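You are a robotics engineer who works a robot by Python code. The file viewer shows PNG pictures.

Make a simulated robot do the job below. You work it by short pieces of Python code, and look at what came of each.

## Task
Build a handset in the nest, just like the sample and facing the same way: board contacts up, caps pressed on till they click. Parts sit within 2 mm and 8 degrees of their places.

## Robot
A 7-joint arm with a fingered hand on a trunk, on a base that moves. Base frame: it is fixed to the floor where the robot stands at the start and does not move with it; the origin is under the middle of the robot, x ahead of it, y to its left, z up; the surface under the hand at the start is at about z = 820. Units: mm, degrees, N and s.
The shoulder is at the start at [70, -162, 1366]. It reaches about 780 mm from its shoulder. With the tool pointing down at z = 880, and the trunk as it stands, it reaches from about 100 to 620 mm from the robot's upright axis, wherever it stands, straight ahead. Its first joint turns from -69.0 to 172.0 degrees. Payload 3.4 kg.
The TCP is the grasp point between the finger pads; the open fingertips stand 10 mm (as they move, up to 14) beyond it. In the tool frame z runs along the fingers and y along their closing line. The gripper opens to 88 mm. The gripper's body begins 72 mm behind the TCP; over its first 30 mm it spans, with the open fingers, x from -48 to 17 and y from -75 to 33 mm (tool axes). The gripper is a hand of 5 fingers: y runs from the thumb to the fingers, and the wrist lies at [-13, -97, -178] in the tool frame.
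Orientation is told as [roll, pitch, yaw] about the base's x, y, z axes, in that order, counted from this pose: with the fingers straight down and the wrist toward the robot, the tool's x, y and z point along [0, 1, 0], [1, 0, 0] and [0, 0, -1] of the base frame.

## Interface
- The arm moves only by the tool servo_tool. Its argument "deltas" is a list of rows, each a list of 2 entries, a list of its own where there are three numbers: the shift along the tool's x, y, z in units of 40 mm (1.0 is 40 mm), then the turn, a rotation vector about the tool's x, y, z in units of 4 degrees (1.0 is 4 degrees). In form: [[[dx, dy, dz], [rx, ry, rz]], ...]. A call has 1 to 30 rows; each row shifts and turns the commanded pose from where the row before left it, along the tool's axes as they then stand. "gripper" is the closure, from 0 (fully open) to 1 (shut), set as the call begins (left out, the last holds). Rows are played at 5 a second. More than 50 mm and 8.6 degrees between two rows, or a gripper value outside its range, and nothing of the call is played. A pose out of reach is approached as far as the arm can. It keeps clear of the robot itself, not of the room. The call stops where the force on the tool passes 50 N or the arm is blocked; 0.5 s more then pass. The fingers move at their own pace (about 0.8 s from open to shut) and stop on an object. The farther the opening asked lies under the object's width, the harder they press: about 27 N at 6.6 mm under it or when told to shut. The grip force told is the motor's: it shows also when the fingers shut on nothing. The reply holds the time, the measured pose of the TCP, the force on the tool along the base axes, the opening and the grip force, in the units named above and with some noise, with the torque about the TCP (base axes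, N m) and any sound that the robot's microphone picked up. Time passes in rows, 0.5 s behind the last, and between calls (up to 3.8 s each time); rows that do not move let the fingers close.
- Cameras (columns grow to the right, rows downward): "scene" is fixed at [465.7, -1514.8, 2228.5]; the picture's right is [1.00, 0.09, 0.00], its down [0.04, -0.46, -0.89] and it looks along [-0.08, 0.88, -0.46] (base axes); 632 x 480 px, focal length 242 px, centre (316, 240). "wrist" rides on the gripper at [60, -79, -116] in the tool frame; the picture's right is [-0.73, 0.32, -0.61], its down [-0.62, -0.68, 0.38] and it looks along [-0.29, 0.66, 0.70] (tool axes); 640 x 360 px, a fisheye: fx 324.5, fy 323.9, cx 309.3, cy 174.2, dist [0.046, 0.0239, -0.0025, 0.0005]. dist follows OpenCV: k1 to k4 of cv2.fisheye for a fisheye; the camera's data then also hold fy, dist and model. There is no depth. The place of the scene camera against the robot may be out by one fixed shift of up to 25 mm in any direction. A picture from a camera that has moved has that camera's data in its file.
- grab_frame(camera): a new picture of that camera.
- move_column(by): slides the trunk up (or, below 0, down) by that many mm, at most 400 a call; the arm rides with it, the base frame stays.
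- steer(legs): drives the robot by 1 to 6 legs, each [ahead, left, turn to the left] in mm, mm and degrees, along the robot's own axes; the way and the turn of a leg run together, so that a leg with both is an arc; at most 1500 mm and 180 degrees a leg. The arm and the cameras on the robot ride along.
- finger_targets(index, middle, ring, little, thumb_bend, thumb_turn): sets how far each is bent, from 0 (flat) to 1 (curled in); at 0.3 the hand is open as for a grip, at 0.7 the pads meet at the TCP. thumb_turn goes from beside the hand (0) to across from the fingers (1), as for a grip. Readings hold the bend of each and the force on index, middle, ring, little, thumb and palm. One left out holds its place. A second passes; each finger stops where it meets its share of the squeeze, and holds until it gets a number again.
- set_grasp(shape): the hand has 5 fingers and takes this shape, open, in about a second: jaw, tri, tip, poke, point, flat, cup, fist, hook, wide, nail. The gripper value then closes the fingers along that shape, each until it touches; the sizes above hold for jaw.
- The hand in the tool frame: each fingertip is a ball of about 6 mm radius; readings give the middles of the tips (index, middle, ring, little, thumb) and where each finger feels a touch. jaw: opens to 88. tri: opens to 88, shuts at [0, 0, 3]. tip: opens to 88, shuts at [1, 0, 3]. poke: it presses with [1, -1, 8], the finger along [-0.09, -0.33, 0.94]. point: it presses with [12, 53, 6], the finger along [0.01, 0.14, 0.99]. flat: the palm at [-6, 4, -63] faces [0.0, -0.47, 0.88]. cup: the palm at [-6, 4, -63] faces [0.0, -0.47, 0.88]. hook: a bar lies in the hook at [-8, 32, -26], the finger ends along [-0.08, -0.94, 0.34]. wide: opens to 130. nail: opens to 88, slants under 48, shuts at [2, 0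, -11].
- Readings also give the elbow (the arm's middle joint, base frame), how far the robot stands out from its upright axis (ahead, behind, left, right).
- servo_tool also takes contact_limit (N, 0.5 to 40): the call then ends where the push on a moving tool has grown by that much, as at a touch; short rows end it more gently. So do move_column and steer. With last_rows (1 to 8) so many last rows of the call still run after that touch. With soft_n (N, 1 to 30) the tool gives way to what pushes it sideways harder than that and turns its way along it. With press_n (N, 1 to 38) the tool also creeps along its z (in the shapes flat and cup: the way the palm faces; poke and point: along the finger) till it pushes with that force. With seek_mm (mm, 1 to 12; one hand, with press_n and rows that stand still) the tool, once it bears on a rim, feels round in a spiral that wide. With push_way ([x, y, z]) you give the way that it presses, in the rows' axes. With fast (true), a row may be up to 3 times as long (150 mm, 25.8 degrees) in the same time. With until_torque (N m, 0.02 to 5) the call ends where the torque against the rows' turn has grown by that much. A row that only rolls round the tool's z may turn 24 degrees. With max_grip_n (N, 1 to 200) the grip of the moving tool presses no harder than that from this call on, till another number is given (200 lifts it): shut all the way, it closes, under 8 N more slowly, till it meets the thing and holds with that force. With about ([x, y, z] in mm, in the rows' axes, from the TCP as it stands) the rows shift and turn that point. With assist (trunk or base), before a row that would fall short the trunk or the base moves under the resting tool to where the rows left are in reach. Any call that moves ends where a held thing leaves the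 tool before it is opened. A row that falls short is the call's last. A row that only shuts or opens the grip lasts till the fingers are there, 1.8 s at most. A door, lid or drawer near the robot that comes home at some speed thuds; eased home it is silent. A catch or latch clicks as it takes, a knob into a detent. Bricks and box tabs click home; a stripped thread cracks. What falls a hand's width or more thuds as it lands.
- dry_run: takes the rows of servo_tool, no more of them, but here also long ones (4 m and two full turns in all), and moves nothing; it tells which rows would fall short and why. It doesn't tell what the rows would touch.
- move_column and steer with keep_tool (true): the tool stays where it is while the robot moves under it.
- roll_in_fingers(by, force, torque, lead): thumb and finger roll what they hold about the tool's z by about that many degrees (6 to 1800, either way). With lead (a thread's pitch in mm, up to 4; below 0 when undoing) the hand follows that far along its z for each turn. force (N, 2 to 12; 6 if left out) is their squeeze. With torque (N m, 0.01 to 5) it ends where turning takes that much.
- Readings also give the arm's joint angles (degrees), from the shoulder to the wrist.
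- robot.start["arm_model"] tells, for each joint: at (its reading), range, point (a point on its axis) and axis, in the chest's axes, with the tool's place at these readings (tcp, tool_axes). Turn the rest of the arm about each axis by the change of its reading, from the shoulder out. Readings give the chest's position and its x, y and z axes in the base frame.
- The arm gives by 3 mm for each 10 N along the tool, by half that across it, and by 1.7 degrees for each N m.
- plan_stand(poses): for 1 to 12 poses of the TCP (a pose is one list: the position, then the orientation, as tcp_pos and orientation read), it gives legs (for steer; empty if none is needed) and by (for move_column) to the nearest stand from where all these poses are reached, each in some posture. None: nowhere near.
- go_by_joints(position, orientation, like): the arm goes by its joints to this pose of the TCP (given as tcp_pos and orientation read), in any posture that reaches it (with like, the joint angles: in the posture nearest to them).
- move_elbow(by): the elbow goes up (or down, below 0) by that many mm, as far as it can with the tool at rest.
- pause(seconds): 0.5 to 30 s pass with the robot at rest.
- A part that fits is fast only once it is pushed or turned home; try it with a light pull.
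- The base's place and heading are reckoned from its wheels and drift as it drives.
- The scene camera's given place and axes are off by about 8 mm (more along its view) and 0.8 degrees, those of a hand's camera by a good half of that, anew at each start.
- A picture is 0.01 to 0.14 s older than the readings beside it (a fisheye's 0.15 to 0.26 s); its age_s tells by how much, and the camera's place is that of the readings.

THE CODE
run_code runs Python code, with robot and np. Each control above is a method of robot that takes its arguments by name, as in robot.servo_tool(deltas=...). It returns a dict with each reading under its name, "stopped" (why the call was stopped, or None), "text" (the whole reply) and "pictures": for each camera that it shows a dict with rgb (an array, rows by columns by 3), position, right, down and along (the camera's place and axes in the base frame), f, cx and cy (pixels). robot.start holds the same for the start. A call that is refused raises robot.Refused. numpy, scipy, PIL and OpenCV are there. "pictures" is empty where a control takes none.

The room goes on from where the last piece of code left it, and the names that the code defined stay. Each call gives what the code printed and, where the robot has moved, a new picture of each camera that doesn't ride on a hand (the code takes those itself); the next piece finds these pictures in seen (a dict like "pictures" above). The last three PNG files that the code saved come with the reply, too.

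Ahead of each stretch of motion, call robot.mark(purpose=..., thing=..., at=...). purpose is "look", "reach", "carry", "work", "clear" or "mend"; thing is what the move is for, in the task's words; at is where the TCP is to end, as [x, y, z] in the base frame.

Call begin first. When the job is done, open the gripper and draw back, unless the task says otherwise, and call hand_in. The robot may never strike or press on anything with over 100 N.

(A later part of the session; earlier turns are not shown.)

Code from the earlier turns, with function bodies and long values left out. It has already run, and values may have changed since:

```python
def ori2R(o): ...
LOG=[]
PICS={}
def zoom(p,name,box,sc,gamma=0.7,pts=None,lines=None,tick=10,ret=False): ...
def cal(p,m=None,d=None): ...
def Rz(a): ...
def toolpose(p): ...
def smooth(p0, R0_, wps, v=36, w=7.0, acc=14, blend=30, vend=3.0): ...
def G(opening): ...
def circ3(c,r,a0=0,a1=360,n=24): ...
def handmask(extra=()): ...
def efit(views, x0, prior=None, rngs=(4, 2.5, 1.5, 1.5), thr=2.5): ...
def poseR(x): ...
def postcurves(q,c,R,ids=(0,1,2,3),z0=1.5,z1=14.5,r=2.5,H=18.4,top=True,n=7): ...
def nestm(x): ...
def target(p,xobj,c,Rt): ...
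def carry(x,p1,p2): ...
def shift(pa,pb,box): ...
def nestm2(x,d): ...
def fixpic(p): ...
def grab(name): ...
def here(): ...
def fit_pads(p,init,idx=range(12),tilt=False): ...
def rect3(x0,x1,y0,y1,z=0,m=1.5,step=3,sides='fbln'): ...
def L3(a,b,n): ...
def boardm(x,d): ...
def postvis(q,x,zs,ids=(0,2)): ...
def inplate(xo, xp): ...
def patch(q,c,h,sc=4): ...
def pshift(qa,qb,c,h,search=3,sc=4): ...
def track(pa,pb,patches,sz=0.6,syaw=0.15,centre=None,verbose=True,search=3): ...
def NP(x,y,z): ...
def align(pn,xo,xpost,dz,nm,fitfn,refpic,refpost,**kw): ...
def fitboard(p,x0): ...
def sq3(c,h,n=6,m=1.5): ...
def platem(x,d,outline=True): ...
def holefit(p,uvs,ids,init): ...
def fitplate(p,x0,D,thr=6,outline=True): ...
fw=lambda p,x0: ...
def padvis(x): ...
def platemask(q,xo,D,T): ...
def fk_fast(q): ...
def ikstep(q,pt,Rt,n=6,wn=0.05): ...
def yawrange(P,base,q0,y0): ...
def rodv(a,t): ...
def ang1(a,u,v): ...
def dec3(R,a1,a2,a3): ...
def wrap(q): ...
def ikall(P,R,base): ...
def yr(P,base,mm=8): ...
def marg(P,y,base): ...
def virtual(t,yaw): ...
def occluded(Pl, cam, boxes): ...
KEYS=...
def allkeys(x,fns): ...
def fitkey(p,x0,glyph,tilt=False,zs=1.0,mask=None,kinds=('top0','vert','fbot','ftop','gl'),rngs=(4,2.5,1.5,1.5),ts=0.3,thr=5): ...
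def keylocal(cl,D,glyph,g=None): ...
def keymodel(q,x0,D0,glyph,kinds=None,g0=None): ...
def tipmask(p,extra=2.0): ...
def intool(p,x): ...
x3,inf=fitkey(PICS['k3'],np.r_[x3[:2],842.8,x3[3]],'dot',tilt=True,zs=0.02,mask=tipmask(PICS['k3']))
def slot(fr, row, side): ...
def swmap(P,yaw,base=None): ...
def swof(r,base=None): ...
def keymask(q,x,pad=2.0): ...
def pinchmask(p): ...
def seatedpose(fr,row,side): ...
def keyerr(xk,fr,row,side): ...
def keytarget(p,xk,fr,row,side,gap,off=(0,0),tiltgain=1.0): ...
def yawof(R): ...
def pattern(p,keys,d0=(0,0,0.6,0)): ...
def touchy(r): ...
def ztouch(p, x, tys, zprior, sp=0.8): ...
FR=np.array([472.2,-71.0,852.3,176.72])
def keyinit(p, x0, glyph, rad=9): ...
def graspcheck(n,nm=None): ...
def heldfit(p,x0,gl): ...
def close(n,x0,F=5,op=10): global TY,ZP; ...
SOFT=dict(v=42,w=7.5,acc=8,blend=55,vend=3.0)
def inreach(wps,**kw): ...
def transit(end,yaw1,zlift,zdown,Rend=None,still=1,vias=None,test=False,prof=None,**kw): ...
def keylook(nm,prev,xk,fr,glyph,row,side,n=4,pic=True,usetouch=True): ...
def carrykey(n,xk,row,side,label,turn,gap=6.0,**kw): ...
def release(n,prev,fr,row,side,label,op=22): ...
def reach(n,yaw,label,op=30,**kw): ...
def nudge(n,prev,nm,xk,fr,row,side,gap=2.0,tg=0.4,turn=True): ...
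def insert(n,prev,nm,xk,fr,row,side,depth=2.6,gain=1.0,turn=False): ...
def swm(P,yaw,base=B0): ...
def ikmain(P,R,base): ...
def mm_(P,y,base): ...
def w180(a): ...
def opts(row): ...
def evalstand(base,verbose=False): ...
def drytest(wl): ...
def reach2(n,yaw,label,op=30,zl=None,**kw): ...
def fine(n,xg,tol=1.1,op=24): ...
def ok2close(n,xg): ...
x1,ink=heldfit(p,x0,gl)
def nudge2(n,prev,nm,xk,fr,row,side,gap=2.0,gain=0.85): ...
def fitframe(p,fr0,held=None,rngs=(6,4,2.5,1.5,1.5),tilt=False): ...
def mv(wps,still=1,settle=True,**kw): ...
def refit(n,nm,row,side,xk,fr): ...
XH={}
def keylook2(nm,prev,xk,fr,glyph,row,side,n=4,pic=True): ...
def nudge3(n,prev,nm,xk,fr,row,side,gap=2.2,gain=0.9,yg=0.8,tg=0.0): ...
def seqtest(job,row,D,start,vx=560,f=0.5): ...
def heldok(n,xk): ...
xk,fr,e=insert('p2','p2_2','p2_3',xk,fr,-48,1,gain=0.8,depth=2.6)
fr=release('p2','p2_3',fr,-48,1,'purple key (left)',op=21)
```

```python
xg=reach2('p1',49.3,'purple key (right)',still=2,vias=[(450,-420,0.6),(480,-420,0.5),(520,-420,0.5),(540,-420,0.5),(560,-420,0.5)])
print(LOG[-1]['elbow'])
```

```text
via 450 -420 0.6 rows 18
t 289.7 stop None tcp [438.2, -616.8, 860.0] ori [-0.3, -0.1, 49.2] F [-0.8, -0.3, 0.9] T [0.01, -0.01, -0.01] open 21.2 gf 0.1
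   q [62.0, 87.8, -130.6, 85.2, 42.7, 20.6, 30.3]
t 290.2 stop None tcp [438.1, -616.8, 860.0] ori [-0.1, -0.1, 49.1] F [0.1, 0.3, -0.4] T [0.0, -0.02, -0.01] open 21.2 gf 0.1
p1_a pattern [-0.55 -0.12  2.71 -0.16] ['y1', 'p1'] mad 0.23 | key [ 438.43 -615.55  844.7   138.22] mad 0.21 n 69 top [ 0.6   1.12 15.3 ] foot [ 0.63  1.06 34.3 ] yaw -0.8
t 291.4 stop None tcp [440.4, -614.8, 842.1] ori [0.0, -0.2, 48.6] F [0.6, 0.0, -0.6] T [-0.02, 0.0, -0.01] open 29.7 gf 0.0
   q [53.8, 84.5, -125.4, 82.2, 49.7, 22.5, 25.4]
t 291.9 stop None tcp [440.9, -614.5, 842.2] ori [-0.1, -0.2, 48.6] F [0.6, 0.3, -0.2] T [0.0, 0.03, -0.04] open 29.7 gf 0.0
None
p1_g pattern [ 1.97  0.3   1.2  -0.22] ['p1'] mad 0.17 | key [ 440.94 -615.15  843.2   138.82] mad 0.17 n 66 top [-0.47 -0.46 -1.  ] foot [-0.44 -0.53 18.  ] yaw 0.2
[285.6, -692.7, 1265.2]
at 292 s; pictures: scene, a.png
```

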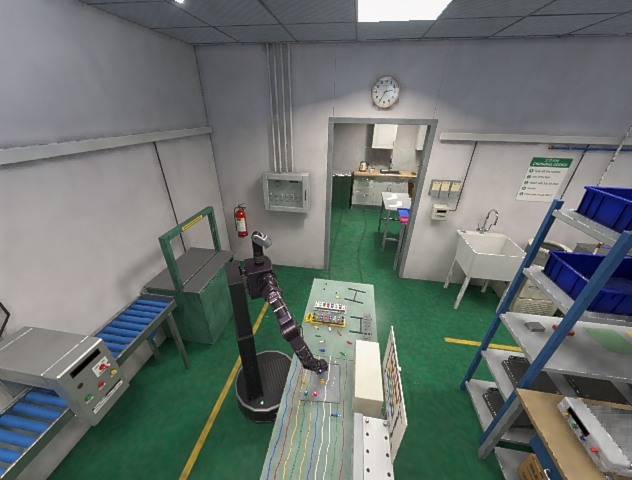

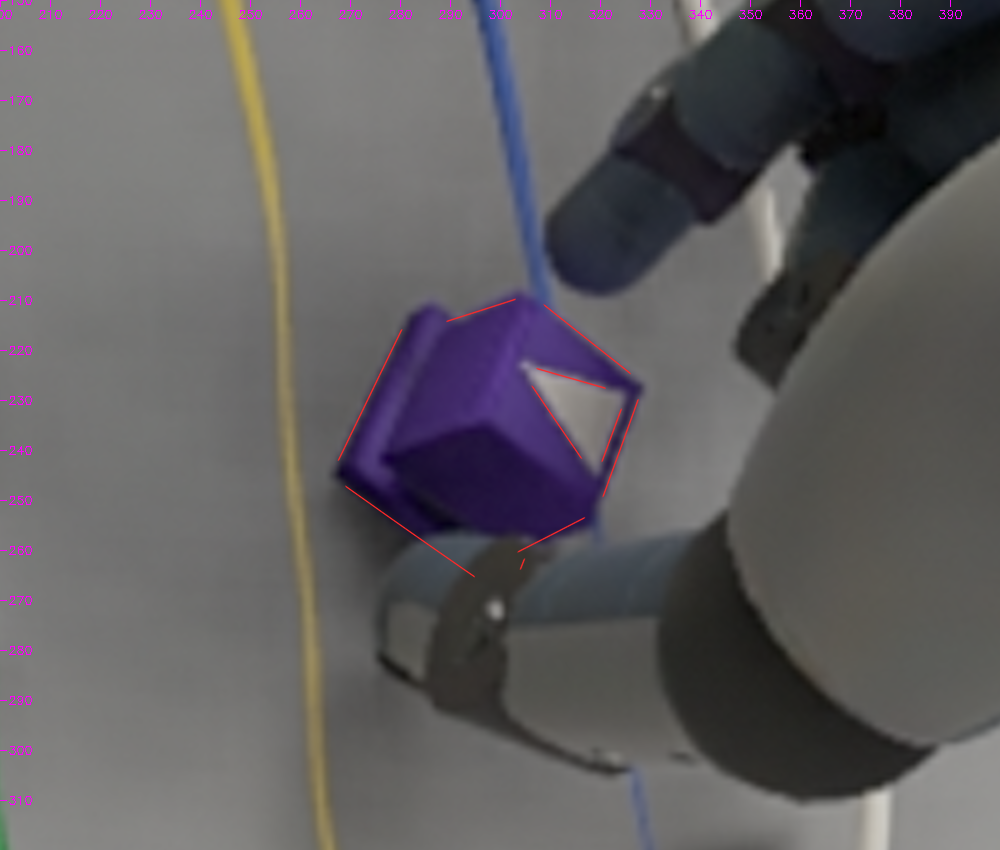

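```python
t,R=here()
r=mv([(t+R@np.array([-0.4,-0.4,2.0]),R)],v=3,acc=3,vend=2,still=1,gripper=G(24))
xg=graspcheck('p1')
if ok2close('p1',xg): xk=close('p1',xg)
```

```text
t 292.9 stop None tcp [439.4, -615.2, 838.4] ori [0.2, 0.1, 48.1] F [-0.3, -0.3, -0.1] T [0.0, 0.02, -0.01] open 23.2 gf 0.0
   q [53.7, 83.8, -125.6, 81.5, 49.8, 22.5, 26.2]
t 293.4 stop None tcp [439.4, -615.3, 838.5] ori [0.2, 0.1, 48.1] F [0.1, -0.2, -0.3] T [-0.01, -0.01, -0.01] open 24.6 gf 0.0
p1_g pattern [-0.62 -0.32  1.92 -0.49] ['y1', 'p1'] mad 0.22 | key [ 438.33 -615.71  843.92  138.36] mad 0.35 n 64 top [ 0.55 -1.04 -5.41] foot [ 0.47 -0.97 13.59] yaw 0.2
at 293 s; pictures: scene, a.png
```

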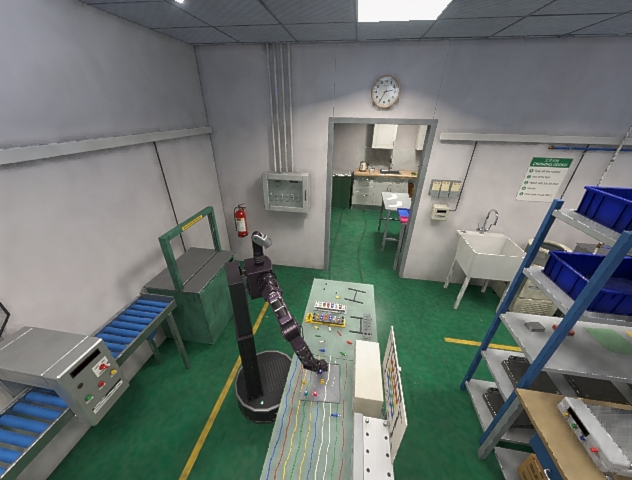

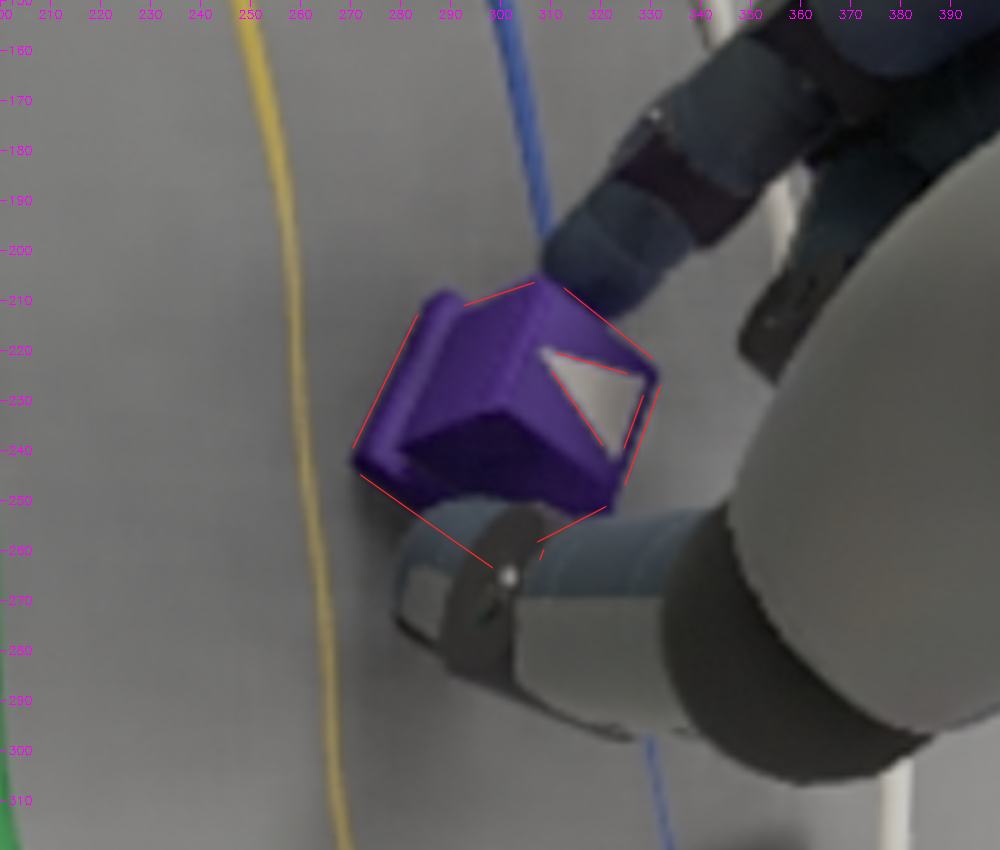

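```python
xk=close('p1',xg)
if heldok('p1',xk):
    xk,fr,e=carrykey('p1',xk,-48,-1,'purple key (right)',86.7,gap=8.5,vias=[(450,-420,0.4),(480,-420,0.5),(520,-420,0.4),(560,-420,0.5),(560,-420,0.3)])
    XH['p1']=xk.copy()
```

```text
t 294.9 stop None tcp [439.3, -615.3, 838.4] ori [0.2, 0.1, 48.1] F [0.1, 0.4, 0.4] T [-0.01, -0.03, 0.05] open 15.7 gf 5.0
[1.4, 11.5, 2.7] [0.5, -11.9, 1.7] [[0.9, 7.6, 4.0], None, None, None, [0.2, -8.7, 1.4]] [3.9, 0.0, 0.0, 0.0, 3.9, 0.0]
  z by touch -4.31 prior -5.71 -> -4.86
mad 0.17 n 54 top [ 0.74  0.03 -4.86] foot [ 0.25 -1.78 14.05] yaw 0.4
via 450 -420 0.4 rows 21
t 300.5 stop None tcp [424.8, -80.9, 874.1] ori [-0.1, 0.0, -3.2] F [0.1, -0.2, -0.3] T [0.01, 0.0, 0.01] open 14.0 gf 5.0
   q [73.4, 2.3, -122.6, 75.4, 44.4, -74.0, 128.4]
t 301.0 stop None tcp [424.9, -81.0, 874.2] ori [-0.1, 0.0, -3.2] F [-0.5, 0.1, -0.3] T [0.03, -0.01, 0.0] open 14.0 gf 5.4
  z by touch -1.57 prior -4.86 -> -3.96
p1_1 key mad 0.28 n 51 top [ 1.45 -0.91 -3.96] foot [ 2.58 -2.79 14.91] yaw 2.7 | frame [472.85 -72.45 851.52 176.67] mad 0.08 n 72 
   ERR [-2.16  3.73  7.76] yaw 3.0 tilt [ 5.7 -3.3] [[1.1, 7.7, 3.3], None, None, None, [0.2, -8.0, 2.6]] [3.5, 0.0, 0.0, 0.0, 3.5, 0.0]
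at 301 s; pictures: scene, b.png, a.png
```

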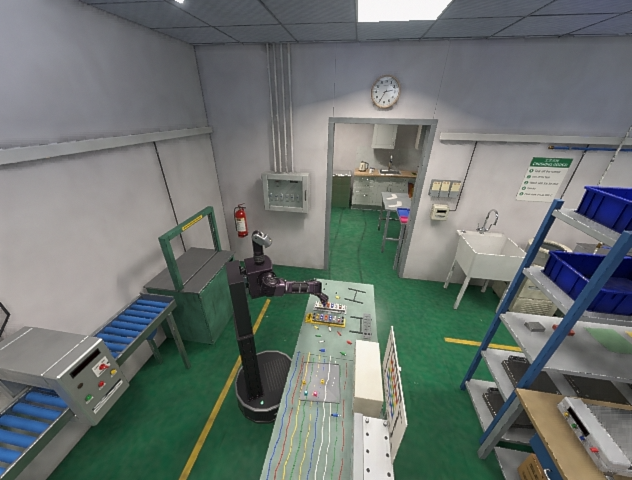

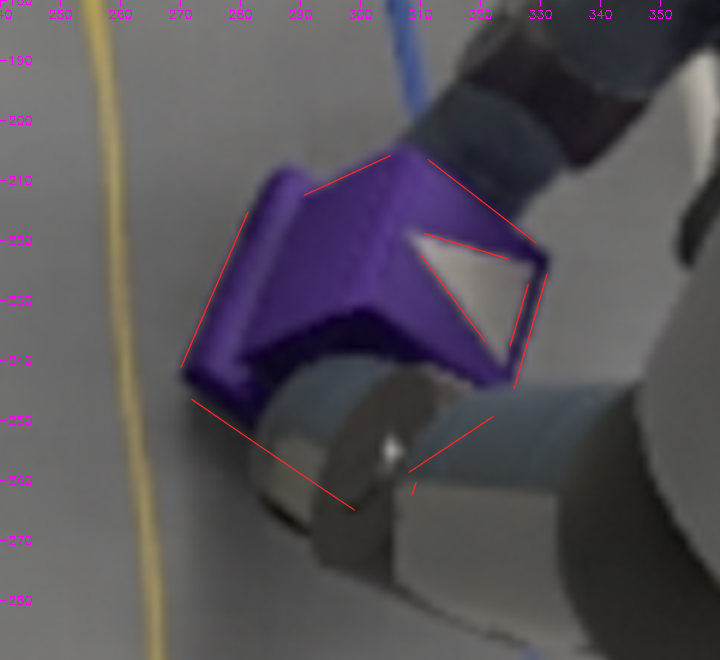

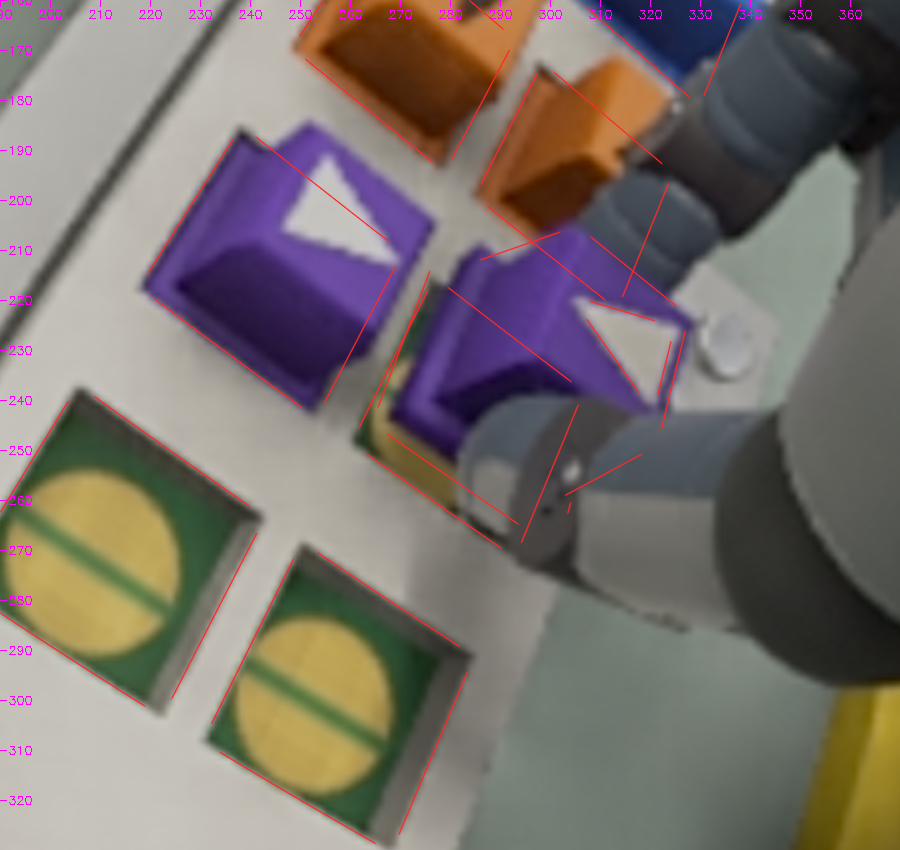

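```python
def bestheld(p,xk,gl,zt):
    t,R=toolpose(p);out=[]
    top=R.T@(xk[:3]-t)
    # slide the top along the view ray to the wanted tool z
    c=cal(p)['position'];d=xk[:3]-c;s=(zt-top[2])/(R.T@d)[2];P=xk[:3]+d*s
    for tx in (-2,0,2):
        for ty in (-2,0,2):
            x0=np.r_[P,xk[3],tx,ty]
            x1,ink=fitkey(p,x0,gl,tilt=True,zs=0.02,mask=tipmask(p),rngs=(2,1.5,1.5))
            out.append((ink['n']/(1+3*ink['mad']),x1,ink))
    out.sort(key=lambda z:-z[0])
    for o in out[:4]: print('%.1f'%o[0],intool(p,o[1]),'mad %.2f n %d'%(o[2]['mad'],o[2]['n']))
    zoom(p,'a.png',(220,170,360,310),6,gamma=0.6,lines=out[0][2]['lines'][0])
    return out[0][1]
p=PICS['p1_1']
xk=bestheld(p,xk,KEYS['p1'][3],-4.6)
print(keyerr(xk,fr,-48,-1))
```

```text
33.5 top [ 1.45 -1.4  -4.6 ] foot [ 3.21 -1.69 14.32] yaw 2.8 mad 0.20 n 54
33.0 top [ 1.45 -1.39 -4.6 ] foot [ 3.22 -1.69 14.32] yaw 2.8 mad 0.21 n 54
33.0 top [ 1.45 -1.4  -4.6 ] foot [ 3.21 -1.7  14.32] yaw 2.7 mad 0.21 n 54
32.9 top [ 1.46 -1.39 -4.6 ] foot [ 3.21 -1.72 14.32] yaw 2.6 mad 0.21 n 54
(array([-1.0576895 ,  4.36549018,  8.35925142]), np.float64(2.8811048397978283), array([ 0.85480972, -5.20621241]))
at 301 s; pictures: a.png
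```

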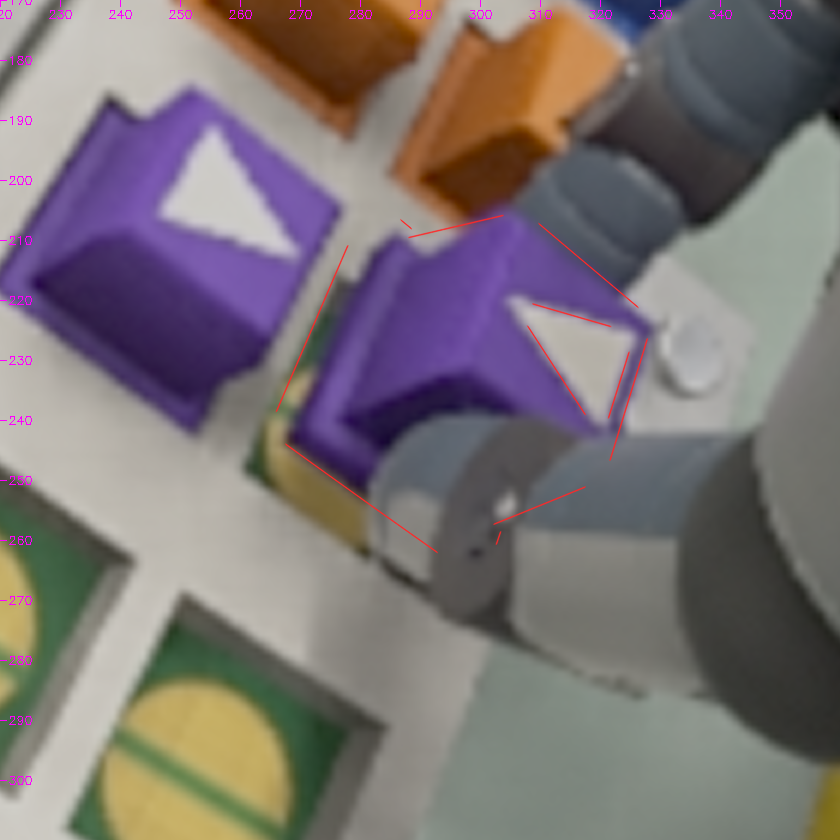

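```python
def chroma(p,fn):
    q=dict(p);f=p['f32'];v=fn(f[...,0],f[...,1],f[...,2]).astype(np.float32)
    q['f32']=np.dstack([v,v,v]);q['rgb']=np.clip(q['f32'],0,255).astype(np.uint8)
    for k in list(q):
        if k.startswith('_'): del q[k]
    return q
pp=chroma(p,lambda R,G_,B: np.clip((B-G_)/(R+G_+B+30)*900,0,120)*1.5)
xk2=bestheld(pp,xk,KEYS['p1'][3],-4.6)
print(keyerr(xk2,fr,-48,-1))
```

```text
34.0 top [ 2.05 -0.91 -4.6 ] foot [ 0.74 -0.82 14.35] yaw 1.9 mad 0.20 n 54
33.9 top [ 2.06 -0.9  -4.6 ] foot [ 0.74 -0.83 14.35] yaw 1.9 mad 0.20 n 54
33.8 top [ 2.06 -0.9  -4.6 ] foot [ 0.74 -0.84 14.35] yaw 1.8 mad 0.20 n 54
33.7 top [ 2.06 -0.89 -4.6 ] foot [ 0.74 -0.85 14.35] yaw 1.8 mad 0.20 n 54
(array([-0.19055873,  1.89383006,  8.32666946]), np.float64(1.975983197614653), array([-0.2761763 ,  4.05255984]))
at 301 s; pictures: a.png
```

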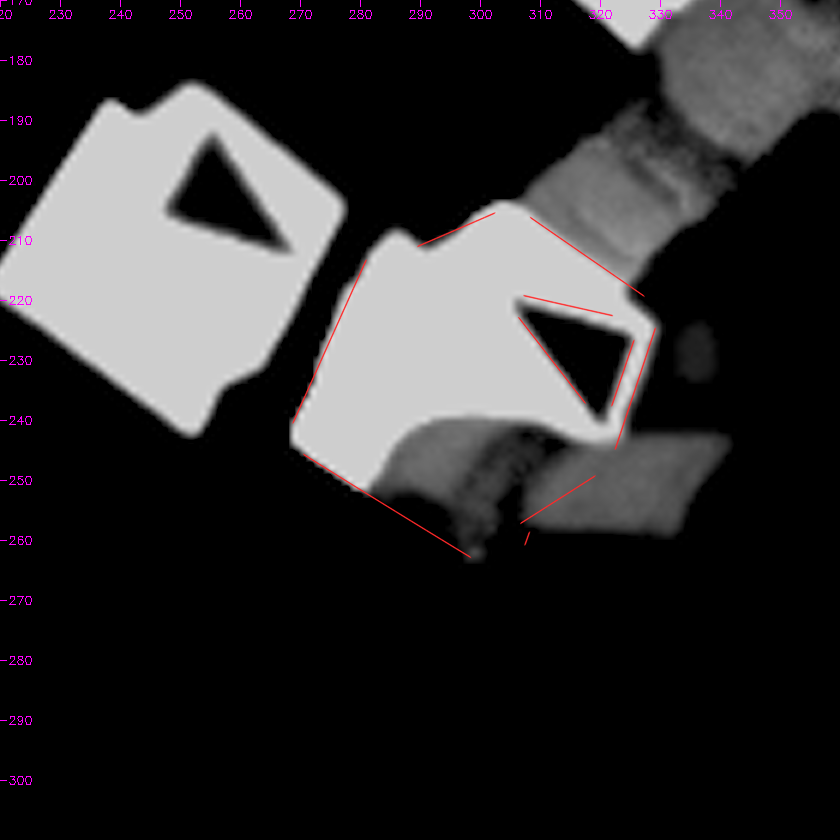

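```python
pp=chroma(p,lambda R,G_,B: (0.7*B+0.3*R-G_)*2+100)
xk2=bestheld(pp,xk,KEYS['p1'][3],-4.6)
print(keyerr(xk2,fr,-48,-1))
x3,ink=fitkey(p,xk2,KEYS['p1'][3],tilt=True,zs=0.02,mask=tipmask(p),rngs=(1.3,1.2))
print(intool(p,x3),ink['mad'],ink['n'],keyerr(x3,fr,-48,-1))
zoom(p,'b.png',(240,190,350,280),8,gamma=0.6,lines=ink['lines'][0])
```

```text
32.9 top [ 2.15 -1.35 -4.6 ] foot [ 0.6  -2.46 14.3 ] yaw -0.6 mad 0.23 n 56
32.4 top [ 2.15 -1.35 -4.6 ] foot [ 0.6  -2.46 14.3 ] yaw -0.6 mad 0.24 n 56
31.9 top [ 2.15 -1.36 -4.6 ] foot [ 0.6  -2.28 14.31] yaw -0.5 mad 0.24 n 55
31.8 top [ 2.15 -1.35 -4.6 ] foot [ 0.6  -2.42 14.31] yaw -0.6 mad 0.25 n 56
(array([-1.82573087,  1.75094803,  8.37591329]), np.float64(-0.6926567822930139), array([3.32004201, 4.77087573]))
Traceback (most recent call last):
  File "code161", line 4, in <module>
    x3,ink=fitkey(p,xk2,KEYS['p1'][3],tilt=True,zs=0.02,mask=tipmask(p),rngs=(1.3,1.2))
           ~~~~~~^^^^^^^^^^^^^^^^^^^^^^^^^^^^^^^^^^^^^^^^^^^^^^^^^^^^^^^^^^^^^^^^^^^^^^
  File "code72", line 9, in fitkey
    x,inf=efit([(q,fn,mask)],x,rngs=rg,thr=thr,prior=lambda y:np.r_[(y[2]-x0[2])*0.4/zs,(y[4:6]-x0[4:6])*0.4/(3 if tilt else 0.01)])
          ~~~~^^^^^^^^^^^^^^^^^^^^^^^^^^^^^^^^^^^^^^^^^^^^^^^^^^^^^^^^^^^^^^^^^^^^^^^^^^^^^^^^^^^^^^^^^^^^^^^^^^^^^^^^^^^^^^^^^^^^^^
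  File "code32", line 50, in efit
    parts=res(x,True)
          ^^^
UnboundLocalError: cannot access local variable 'res' where it is not associated with a value
at 301 s; pictures: a.png
```

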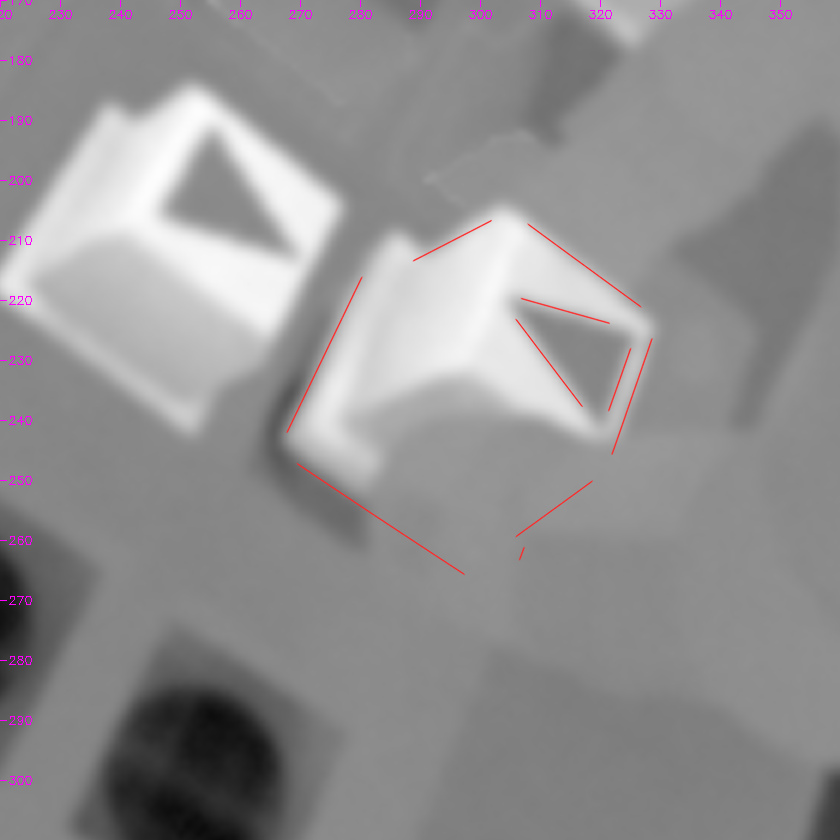

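```python
def mkkey(p,top,foot,yaw):
    t,R=toolpose(p);T=t+R@np.array(top);F=t+R@np.array(foot);z=(T-F)/np.linalg.norm(T-F)
    zl=Rz(yaw).T@z;rv=np.cross([0,0,1.],zl)
    return np.r_[T,yaw,np.degrees(rv[:2])]
xk=mkkey(p,[1.7,-1.2,-4.6],[0.95,-1.85,14.35],xk2[3]+1.8)
print(intool(p,xk),keyerr(xk,fr,-48,-1))
xk,fr,e=nudge3('p1','p1_1','p1_2',xk,fr,-48,-1,gap=2.5,gain=0.92,yg=0.5)
```

```text
top [ 1.7 -1.2 -4.6] foot [ 0.95 -1.85 14.37] yaw 1.1 (array([-1.21972723,  2.10022   ,  8.30568997]), np.float64(1.1073432177069833), array([1.94236542, 2.36762005]))
t 301.9 stop None tcp [425.1, -82.2, 867.3] ori [0.0, 0.1, -3.6] F [-0.5, -0.6, 0.2] T [0.01, -0.02, 0.01] open 14.0 gf 4.7
   q [72.4, 2.2, -122.6, 74.2, 44.0, -73.6, 128.5]
t 302.4 stop None tcp [424.9, -82.2, 867.3] ori [0.0, 0.1, -3.6] F [0.1, -0.3, -1.3] T [0.01, 0.01, 0.0] open 14.0 gf 5.3
p1_2 top moved [0.   0.01] yaw 0.5 mad 0.26 | frame [472.44 -71.65 851.49 176.66] mad 0.08 n 64 
   ERR [-0.71  0.17  1.44] yaw 0.6 tilt [2.1 2.3] [[1.1, 7.1, 2.6], None, None, None, [0.6, -8.7, 2.0]] [3.4, 0.1, 0.0, 0.0, 3.5, 0.0]
at 302 s; pictures: scene, a.png
```

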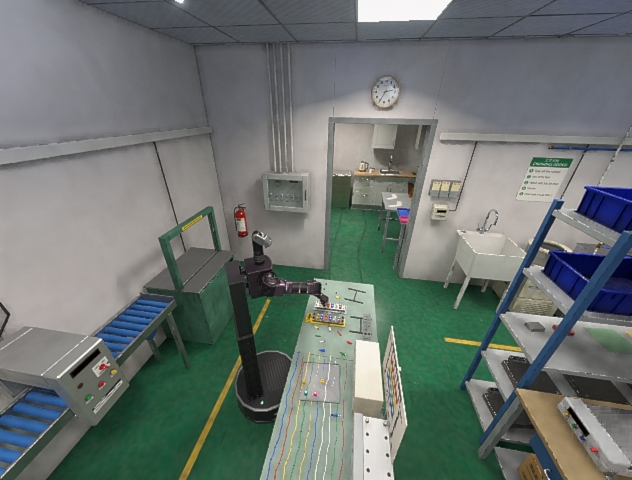

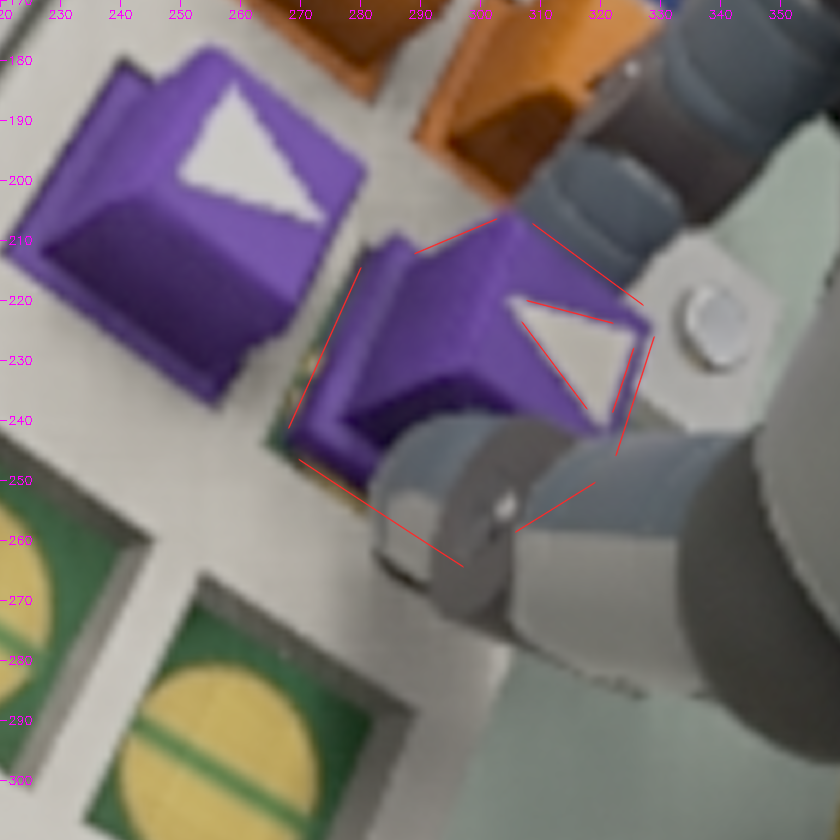

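```python
xk,fr,e=insert('p1','p1_2','p1_3',xk,fr,-48,-1,gain=0.6,depth=2.2)
```

```text
t 303.6 stop None tcp [425.1, -83.6, 864.0] ori [0.0, 0.1, -3.6] F [0.3, 1.6, 0.1] T [0.02, 0.01, -0.01] open 14.0 gf 5.2
   q [72.0, 2.2, -122.7, 73.8, 43.7, -73.3, 128.5]
t 304.1 stop None tcp [425.1, -83.6, 864.0] ori [0.0, 0.1, -3.6] F [-0.9, 0.8, -0.4] T [0.01, -0.02, -0.02] open 14.0 gf 4.8
p1_3 top moved [0.07 0.09] yaw -1.2 mad 0.26 | frame [472.56 -72.56 850.95 176.71] mad 0.09 n 64 
   ERR [-0.57 -0.21 -1.32] yaw 0.6 tilt [2.1 2.4] [[1.4, 8.3, 3.5], None, None, None, [1.5, -7.3, 1.9]] [3.5, 0.0, 0.0, 0.1, 3.7, 0.1]
at 304 s; pictures: scene, a.png
```

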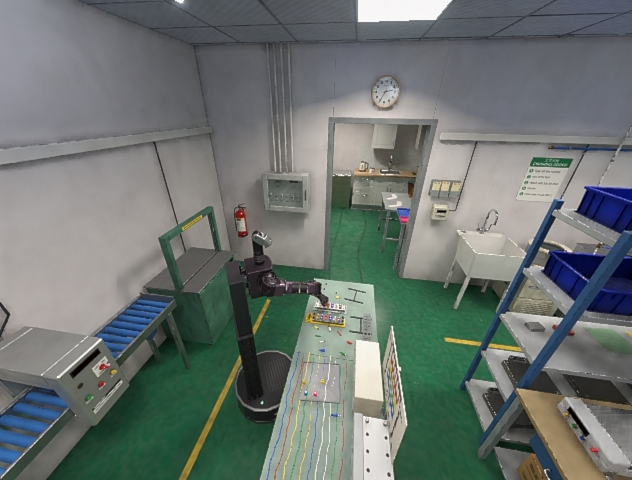

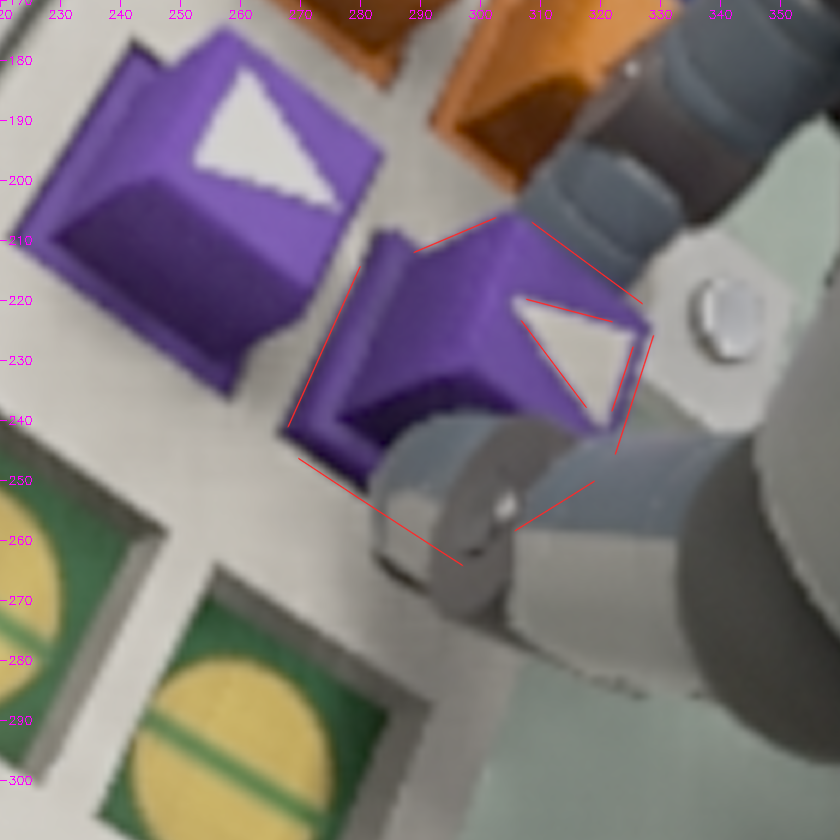

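```python
fr=release('p1','p1_3',fr,-48,-1,'purple key (right)',op=21)
S=slot(FR,-48,-1)
for row in (-80,):
    for job in opts(row):
        if max(abs(j[2]) for j in job)>140: continue
        for vx in (420,500):
            r=seqtest(job,row,0,([S[0],S[1],912],-3.3),vx)
            print(row,vx,[(a,b,float(c),d) for a,b,c,d in job],r[0][:100])
```

```text
t 305.3 stop None tcp [425.2, -83.8, 863.9] ori [0.0, 0.1, -3.6] F [-0.1, 0.0, 0.7] T [0.04, 0.02, 0.01] open 21.9 gf 0.0
seated? [-0.39  0.34 -0.  ] yaw 1.3 mad 0.22 n 45 [0.8, 16.5, 3.3] [0.8, -17.5, 1.9] None
-80 420 [('y1', 1, -95.1, 86.7), ('y2', -1, -70.3, -3.3)] would fall short: row 3, 22, 23 (row 3: joint 3, 6, 7 at its end (1 is at the shoulder); short by 42
-80 500 [('y1', 1, -95.1, 86.7), ('y2', -1, -70.3, -3.3)] every row is in reach
-80 420 [('y2', 1, 109.7, -3.3), ('y1', -1, -5.1, -3.3)] would fall short: row 6, 7, 9 (row 6: joint 3, 5 at its end (1 is at the shoulder); short by 49.0 mm
-80 500 [('y2', 1, 109.7, -3.3), ('y1', -1, -5.1, -3.3)] would fall short: row 4 (row 4: joint 3 at its end (1 is at the shoulder); short by 122.0 mm and 22.
-80 420 [('y1', -1, -5.1, -3.3), ('y2', 1, 109.7, -3.3)] would fall short: row 14, 15, 17, 18, 19, 20, 21 (row 14: joint 3, 5 at its end (1 is at the shoulde
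-80 500 [('y1', -1, -5.1, -3.3), ('y2', 1, 109.7, -3.3)] would fall short: row 12 (row 12: joint 3 at its end (1 is at the shoulder); short by 122.0 mm and 2
-80 420 [('y1', -1, 84.9, 86.7), ('y2', 1, 109.7, -3.3)] would fall short: row 3, 15, 16, 17, 18, 19 (row 3: the arm can't take that pose from this posture; 
-80 500 [('y1', -1, 84.9, 86.7), ('y2', 1, 109.7, -3.3)] would fall short: row 3 (row 3: joint 3 at its end (1 is at the shoulder); short by 192.0 mm and 32.
at 305 s; pictures: scene, b.png
```

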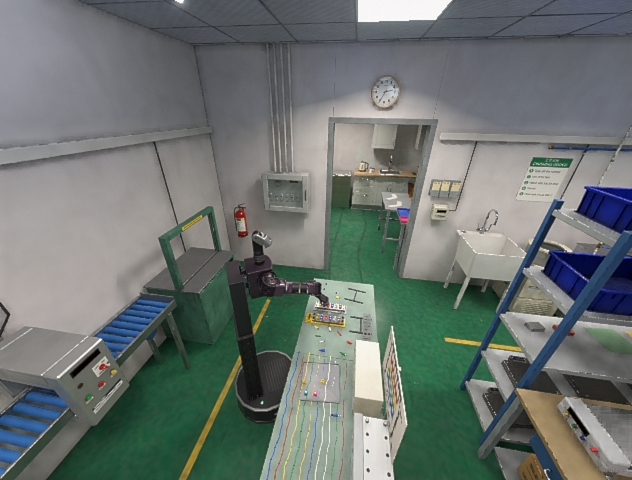

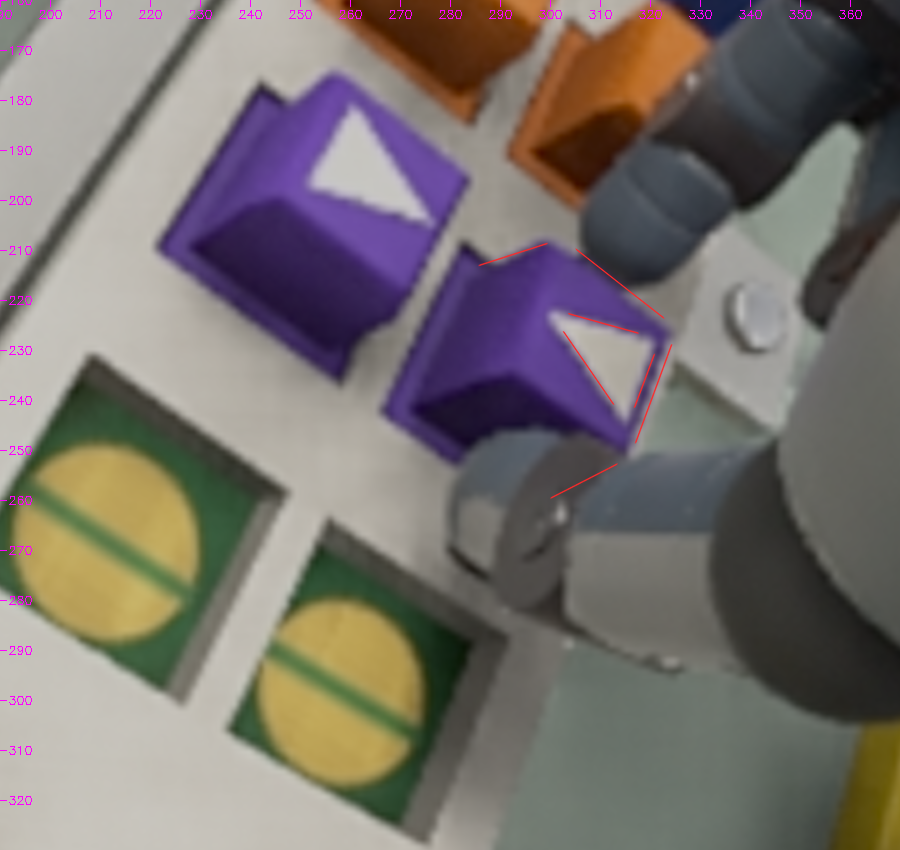

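```python
xg=reach2('y1',-95.1,'yellow key (left)',still=2,vias=[(500,-420,0.5),(520,-420,0.5),(540,-420,0.5),(560,-420,0.5),(520,-420,0.3)])
print(LOG[-1]['elbow'])
```

```text
via 500 -420 0.5 rows 19
t 309.6 stop None tcp [456.6, -675.8, 863.3] ori [0.3, 0.3, -95.4] F [0.2, 0.8, 0.3] T [0.0, 0.0, 0.0] open 22.7 gf 0.0
   q [68.5, 76.1, -124.4, 88.6, 58.7, -67.1, 157.5]
t 310.1 stop None tcp [456.6, -675.6, 863.3] ori [0.3, 0.3, -95.4] F [0.1, 0.4, -0.6] T [0.01, 0.03, 0.0] open 22.7 gf 0.1
y1_a pattern [-0.37  0.05  1.16 -0.14] ['y1', 'pink'] mad 0.27 | key [ 457.38 -675.07  843.16  174.19] mad 0.26 n 70 top [ 0.62 -0.55 20.15] foot [ 0.51 -0.5  39.14] yaw -0.3
t 311.6 stop None tcp [457.1, -675.4, 836.7] ori [0.1, 0.1, -95.5] F [0.2, -0.1, -0.3] T [0.02, 0.01, -0.02] open 31.2 gf 0.1
   q [59.3, 72.1, -118.5, 82.5, 58.9, -63.9, 157.8]
t 312.1 stop None tcp [457.1, -675.4, 836.8] ori [0.2, 0.2, -95.5] F [-0.2, 0.4, -0.1] T [0.03, -0.03, 0.01] open 31.2 gf 0.1
None
y1_g pattern [-0.07 -0.43 -0.25 -0.11] ['y1', 'pink'] mad 0.30 | key [ 457.63 -675.52  841.75  174.53] mad 0.30 n 62 top [ 0.55  0.06 -4.95] foot [ 0.51  0.09 14.05] yaw 0.1
[333.3, -647.6, 1240.1]
at 312 s; pictures: scene, a.png
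```

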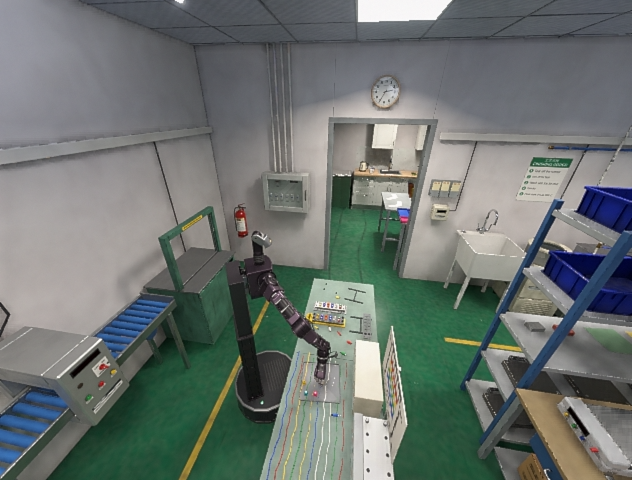

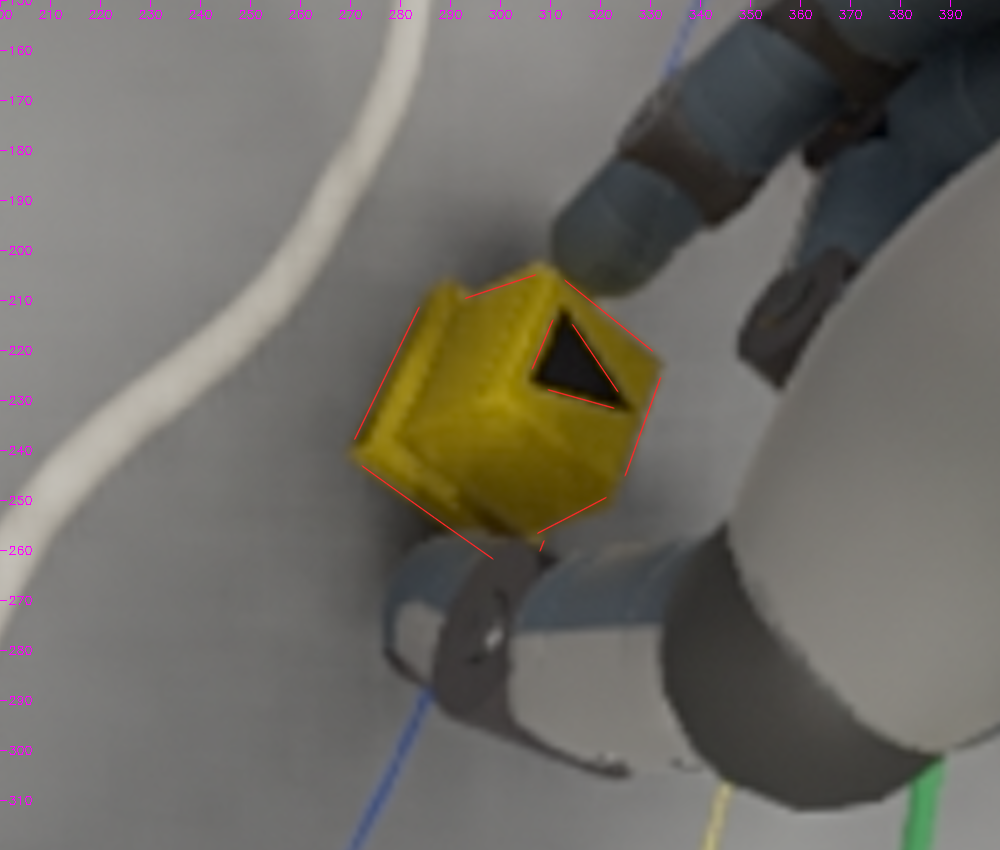

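```python
xk=close('y1',xg)
print(heldok('y1',xk))
p=PICS['y1_h'];t,R=toolpose(p);yaw1=yawof(R)+356.7-xk[3];print(yaw1)
end=slot(FR,-80,1)+[0,0,22]
for via in [(500,-420,0.5),(480,-420,0.45),(520,-420,0.4),(460,-400,0.5)]:
    try:
        w=transit(end,yaw1,900,922,prof=SOFT,vias=[via],test=True)
        print(len(smooth(t,R,w,**SOFT)),len(smooth(t,R,w,**{**SOFT,'w':8.3})))
    except Exception as ex: print(via,ex)
```

```text
t 314.0 stop None tcp [457.1, -675.4, 836.8] ori [0.2, 0.2, -95.5] F [-0.1, -0.4, -0.3] T [0.0, 0.02, -0.01] open 16.0 gf 5.6
[-0.1, 10.8, 3.4] [0.1, -13.1, 2.4] [[-0.4, 7.4, 3.5], None, None, None, [-0.1, -8.1, 1.2]] [3.8, 0.0, 0.0, 0.0, 3.9, 0.0]
  z by touch -5.11 prior -5.25 -> -5.16
mad 0.14 n 59 top [ 0.46 -0.19 -5.16] foot [ 0.84 -0.2  13.83] yaw 1.1
True
85.56669815910712
via 500 -420 0.5 rows 33
33 30
via 480 -420 0.45 rows 33
33 30
via 520 -420 0.4 rows 33
33 30
via 460 -400 0.5 rows 33
33 30
at 314 s; pictures: scene, b.png
```

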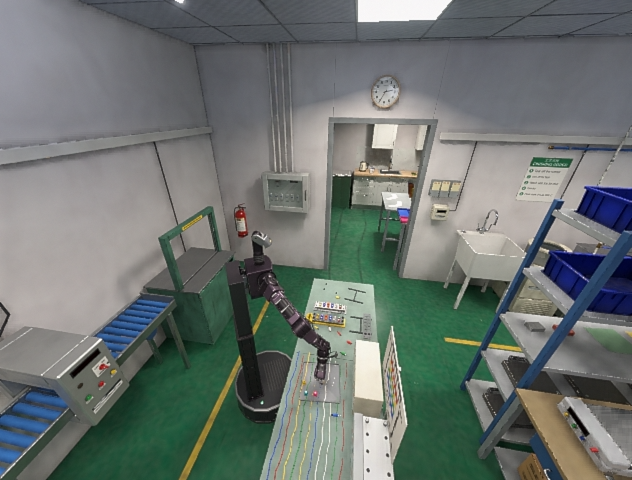

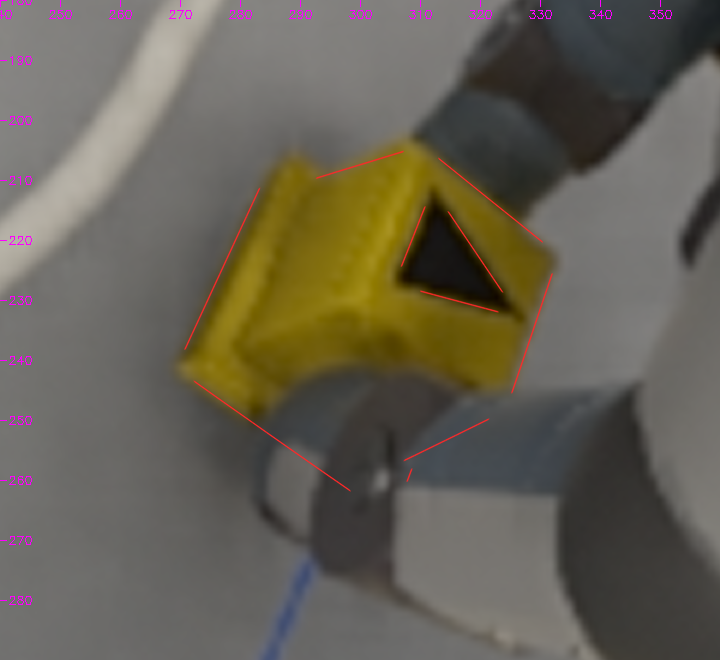

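```python
n='y1';row,side=-80,1
p=PICS[n+'_h'];t,R=toolpose(p);y0=yawof(R)
R1=ori2R([0,0,yaw1]);foot=R.T@(xk[:3]-poseR(xk)[:,2]*19-t)
end=slot(FR,row,side)+[0,0,8.5]-R1@foot
wps=[([t[0],t[1],900],y0+14),([490,-420,915],(y0+yaw1)/2),([end[0],end[1],922],yaw1-8),(end,yaw1)]
pr={**SOFT,'w':8.0}
print(len(smooth(t,R,[(a,ori2R([0,0,b])) for a,b in wps],**pr)))
robot.mark(purpose='carry',thing='yellow key (left)',at=[float(end[0]),float(end[1]),float(end[2]-11)])
r=mv(wps,still=0,**pr)
xk,fr,e=keylook(n+'_1',n+'_h',xk,FR,KEYS[n][3],row,side);XH[n]=xk.copy()
```

```text
29
t 320.3 stop None tcp [392.4, -53.9, 872.4] ori [0.3, 0.0, 85.8] F [-0.6, -0.2, 0.0] T [0.0, 0.01, 0.05] open 15.1 gf 4.7
   q [79.7, 10.9, -132.8, 77.1, 44.4, -11.2, 54.2]
t 320.8 stop None tcp [392.2, -53.7, 872.5] ori [0.3, 0.0, 85.8] F [-0.1, 0.3, 0.4] T [0.01, 0.01, 0.02] open 15.1 gf 5.0
  z by touch -5.10 prior -5.16 -> -5.14
y1_1 key mad 0.24 n 61 top [ 0.85  0.4  -5.14] foot [ 1.21 -0.43 13.84] yaw 1.4 | frame [471.94 -72.   851.91 177.02] mad 0.14 n 43 
   ERR [-1.86  1.25  6.76] yaw 0.1 tilt [1.4 2.4] [[0.9, 7.5, 2.8], None, None, None, [-0.7, -7.7, 2.1]] [3.3, 0.0, 0.0, 0.0, 3.3, 0.1]
at 321 s; pictures: scene, a.png
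```

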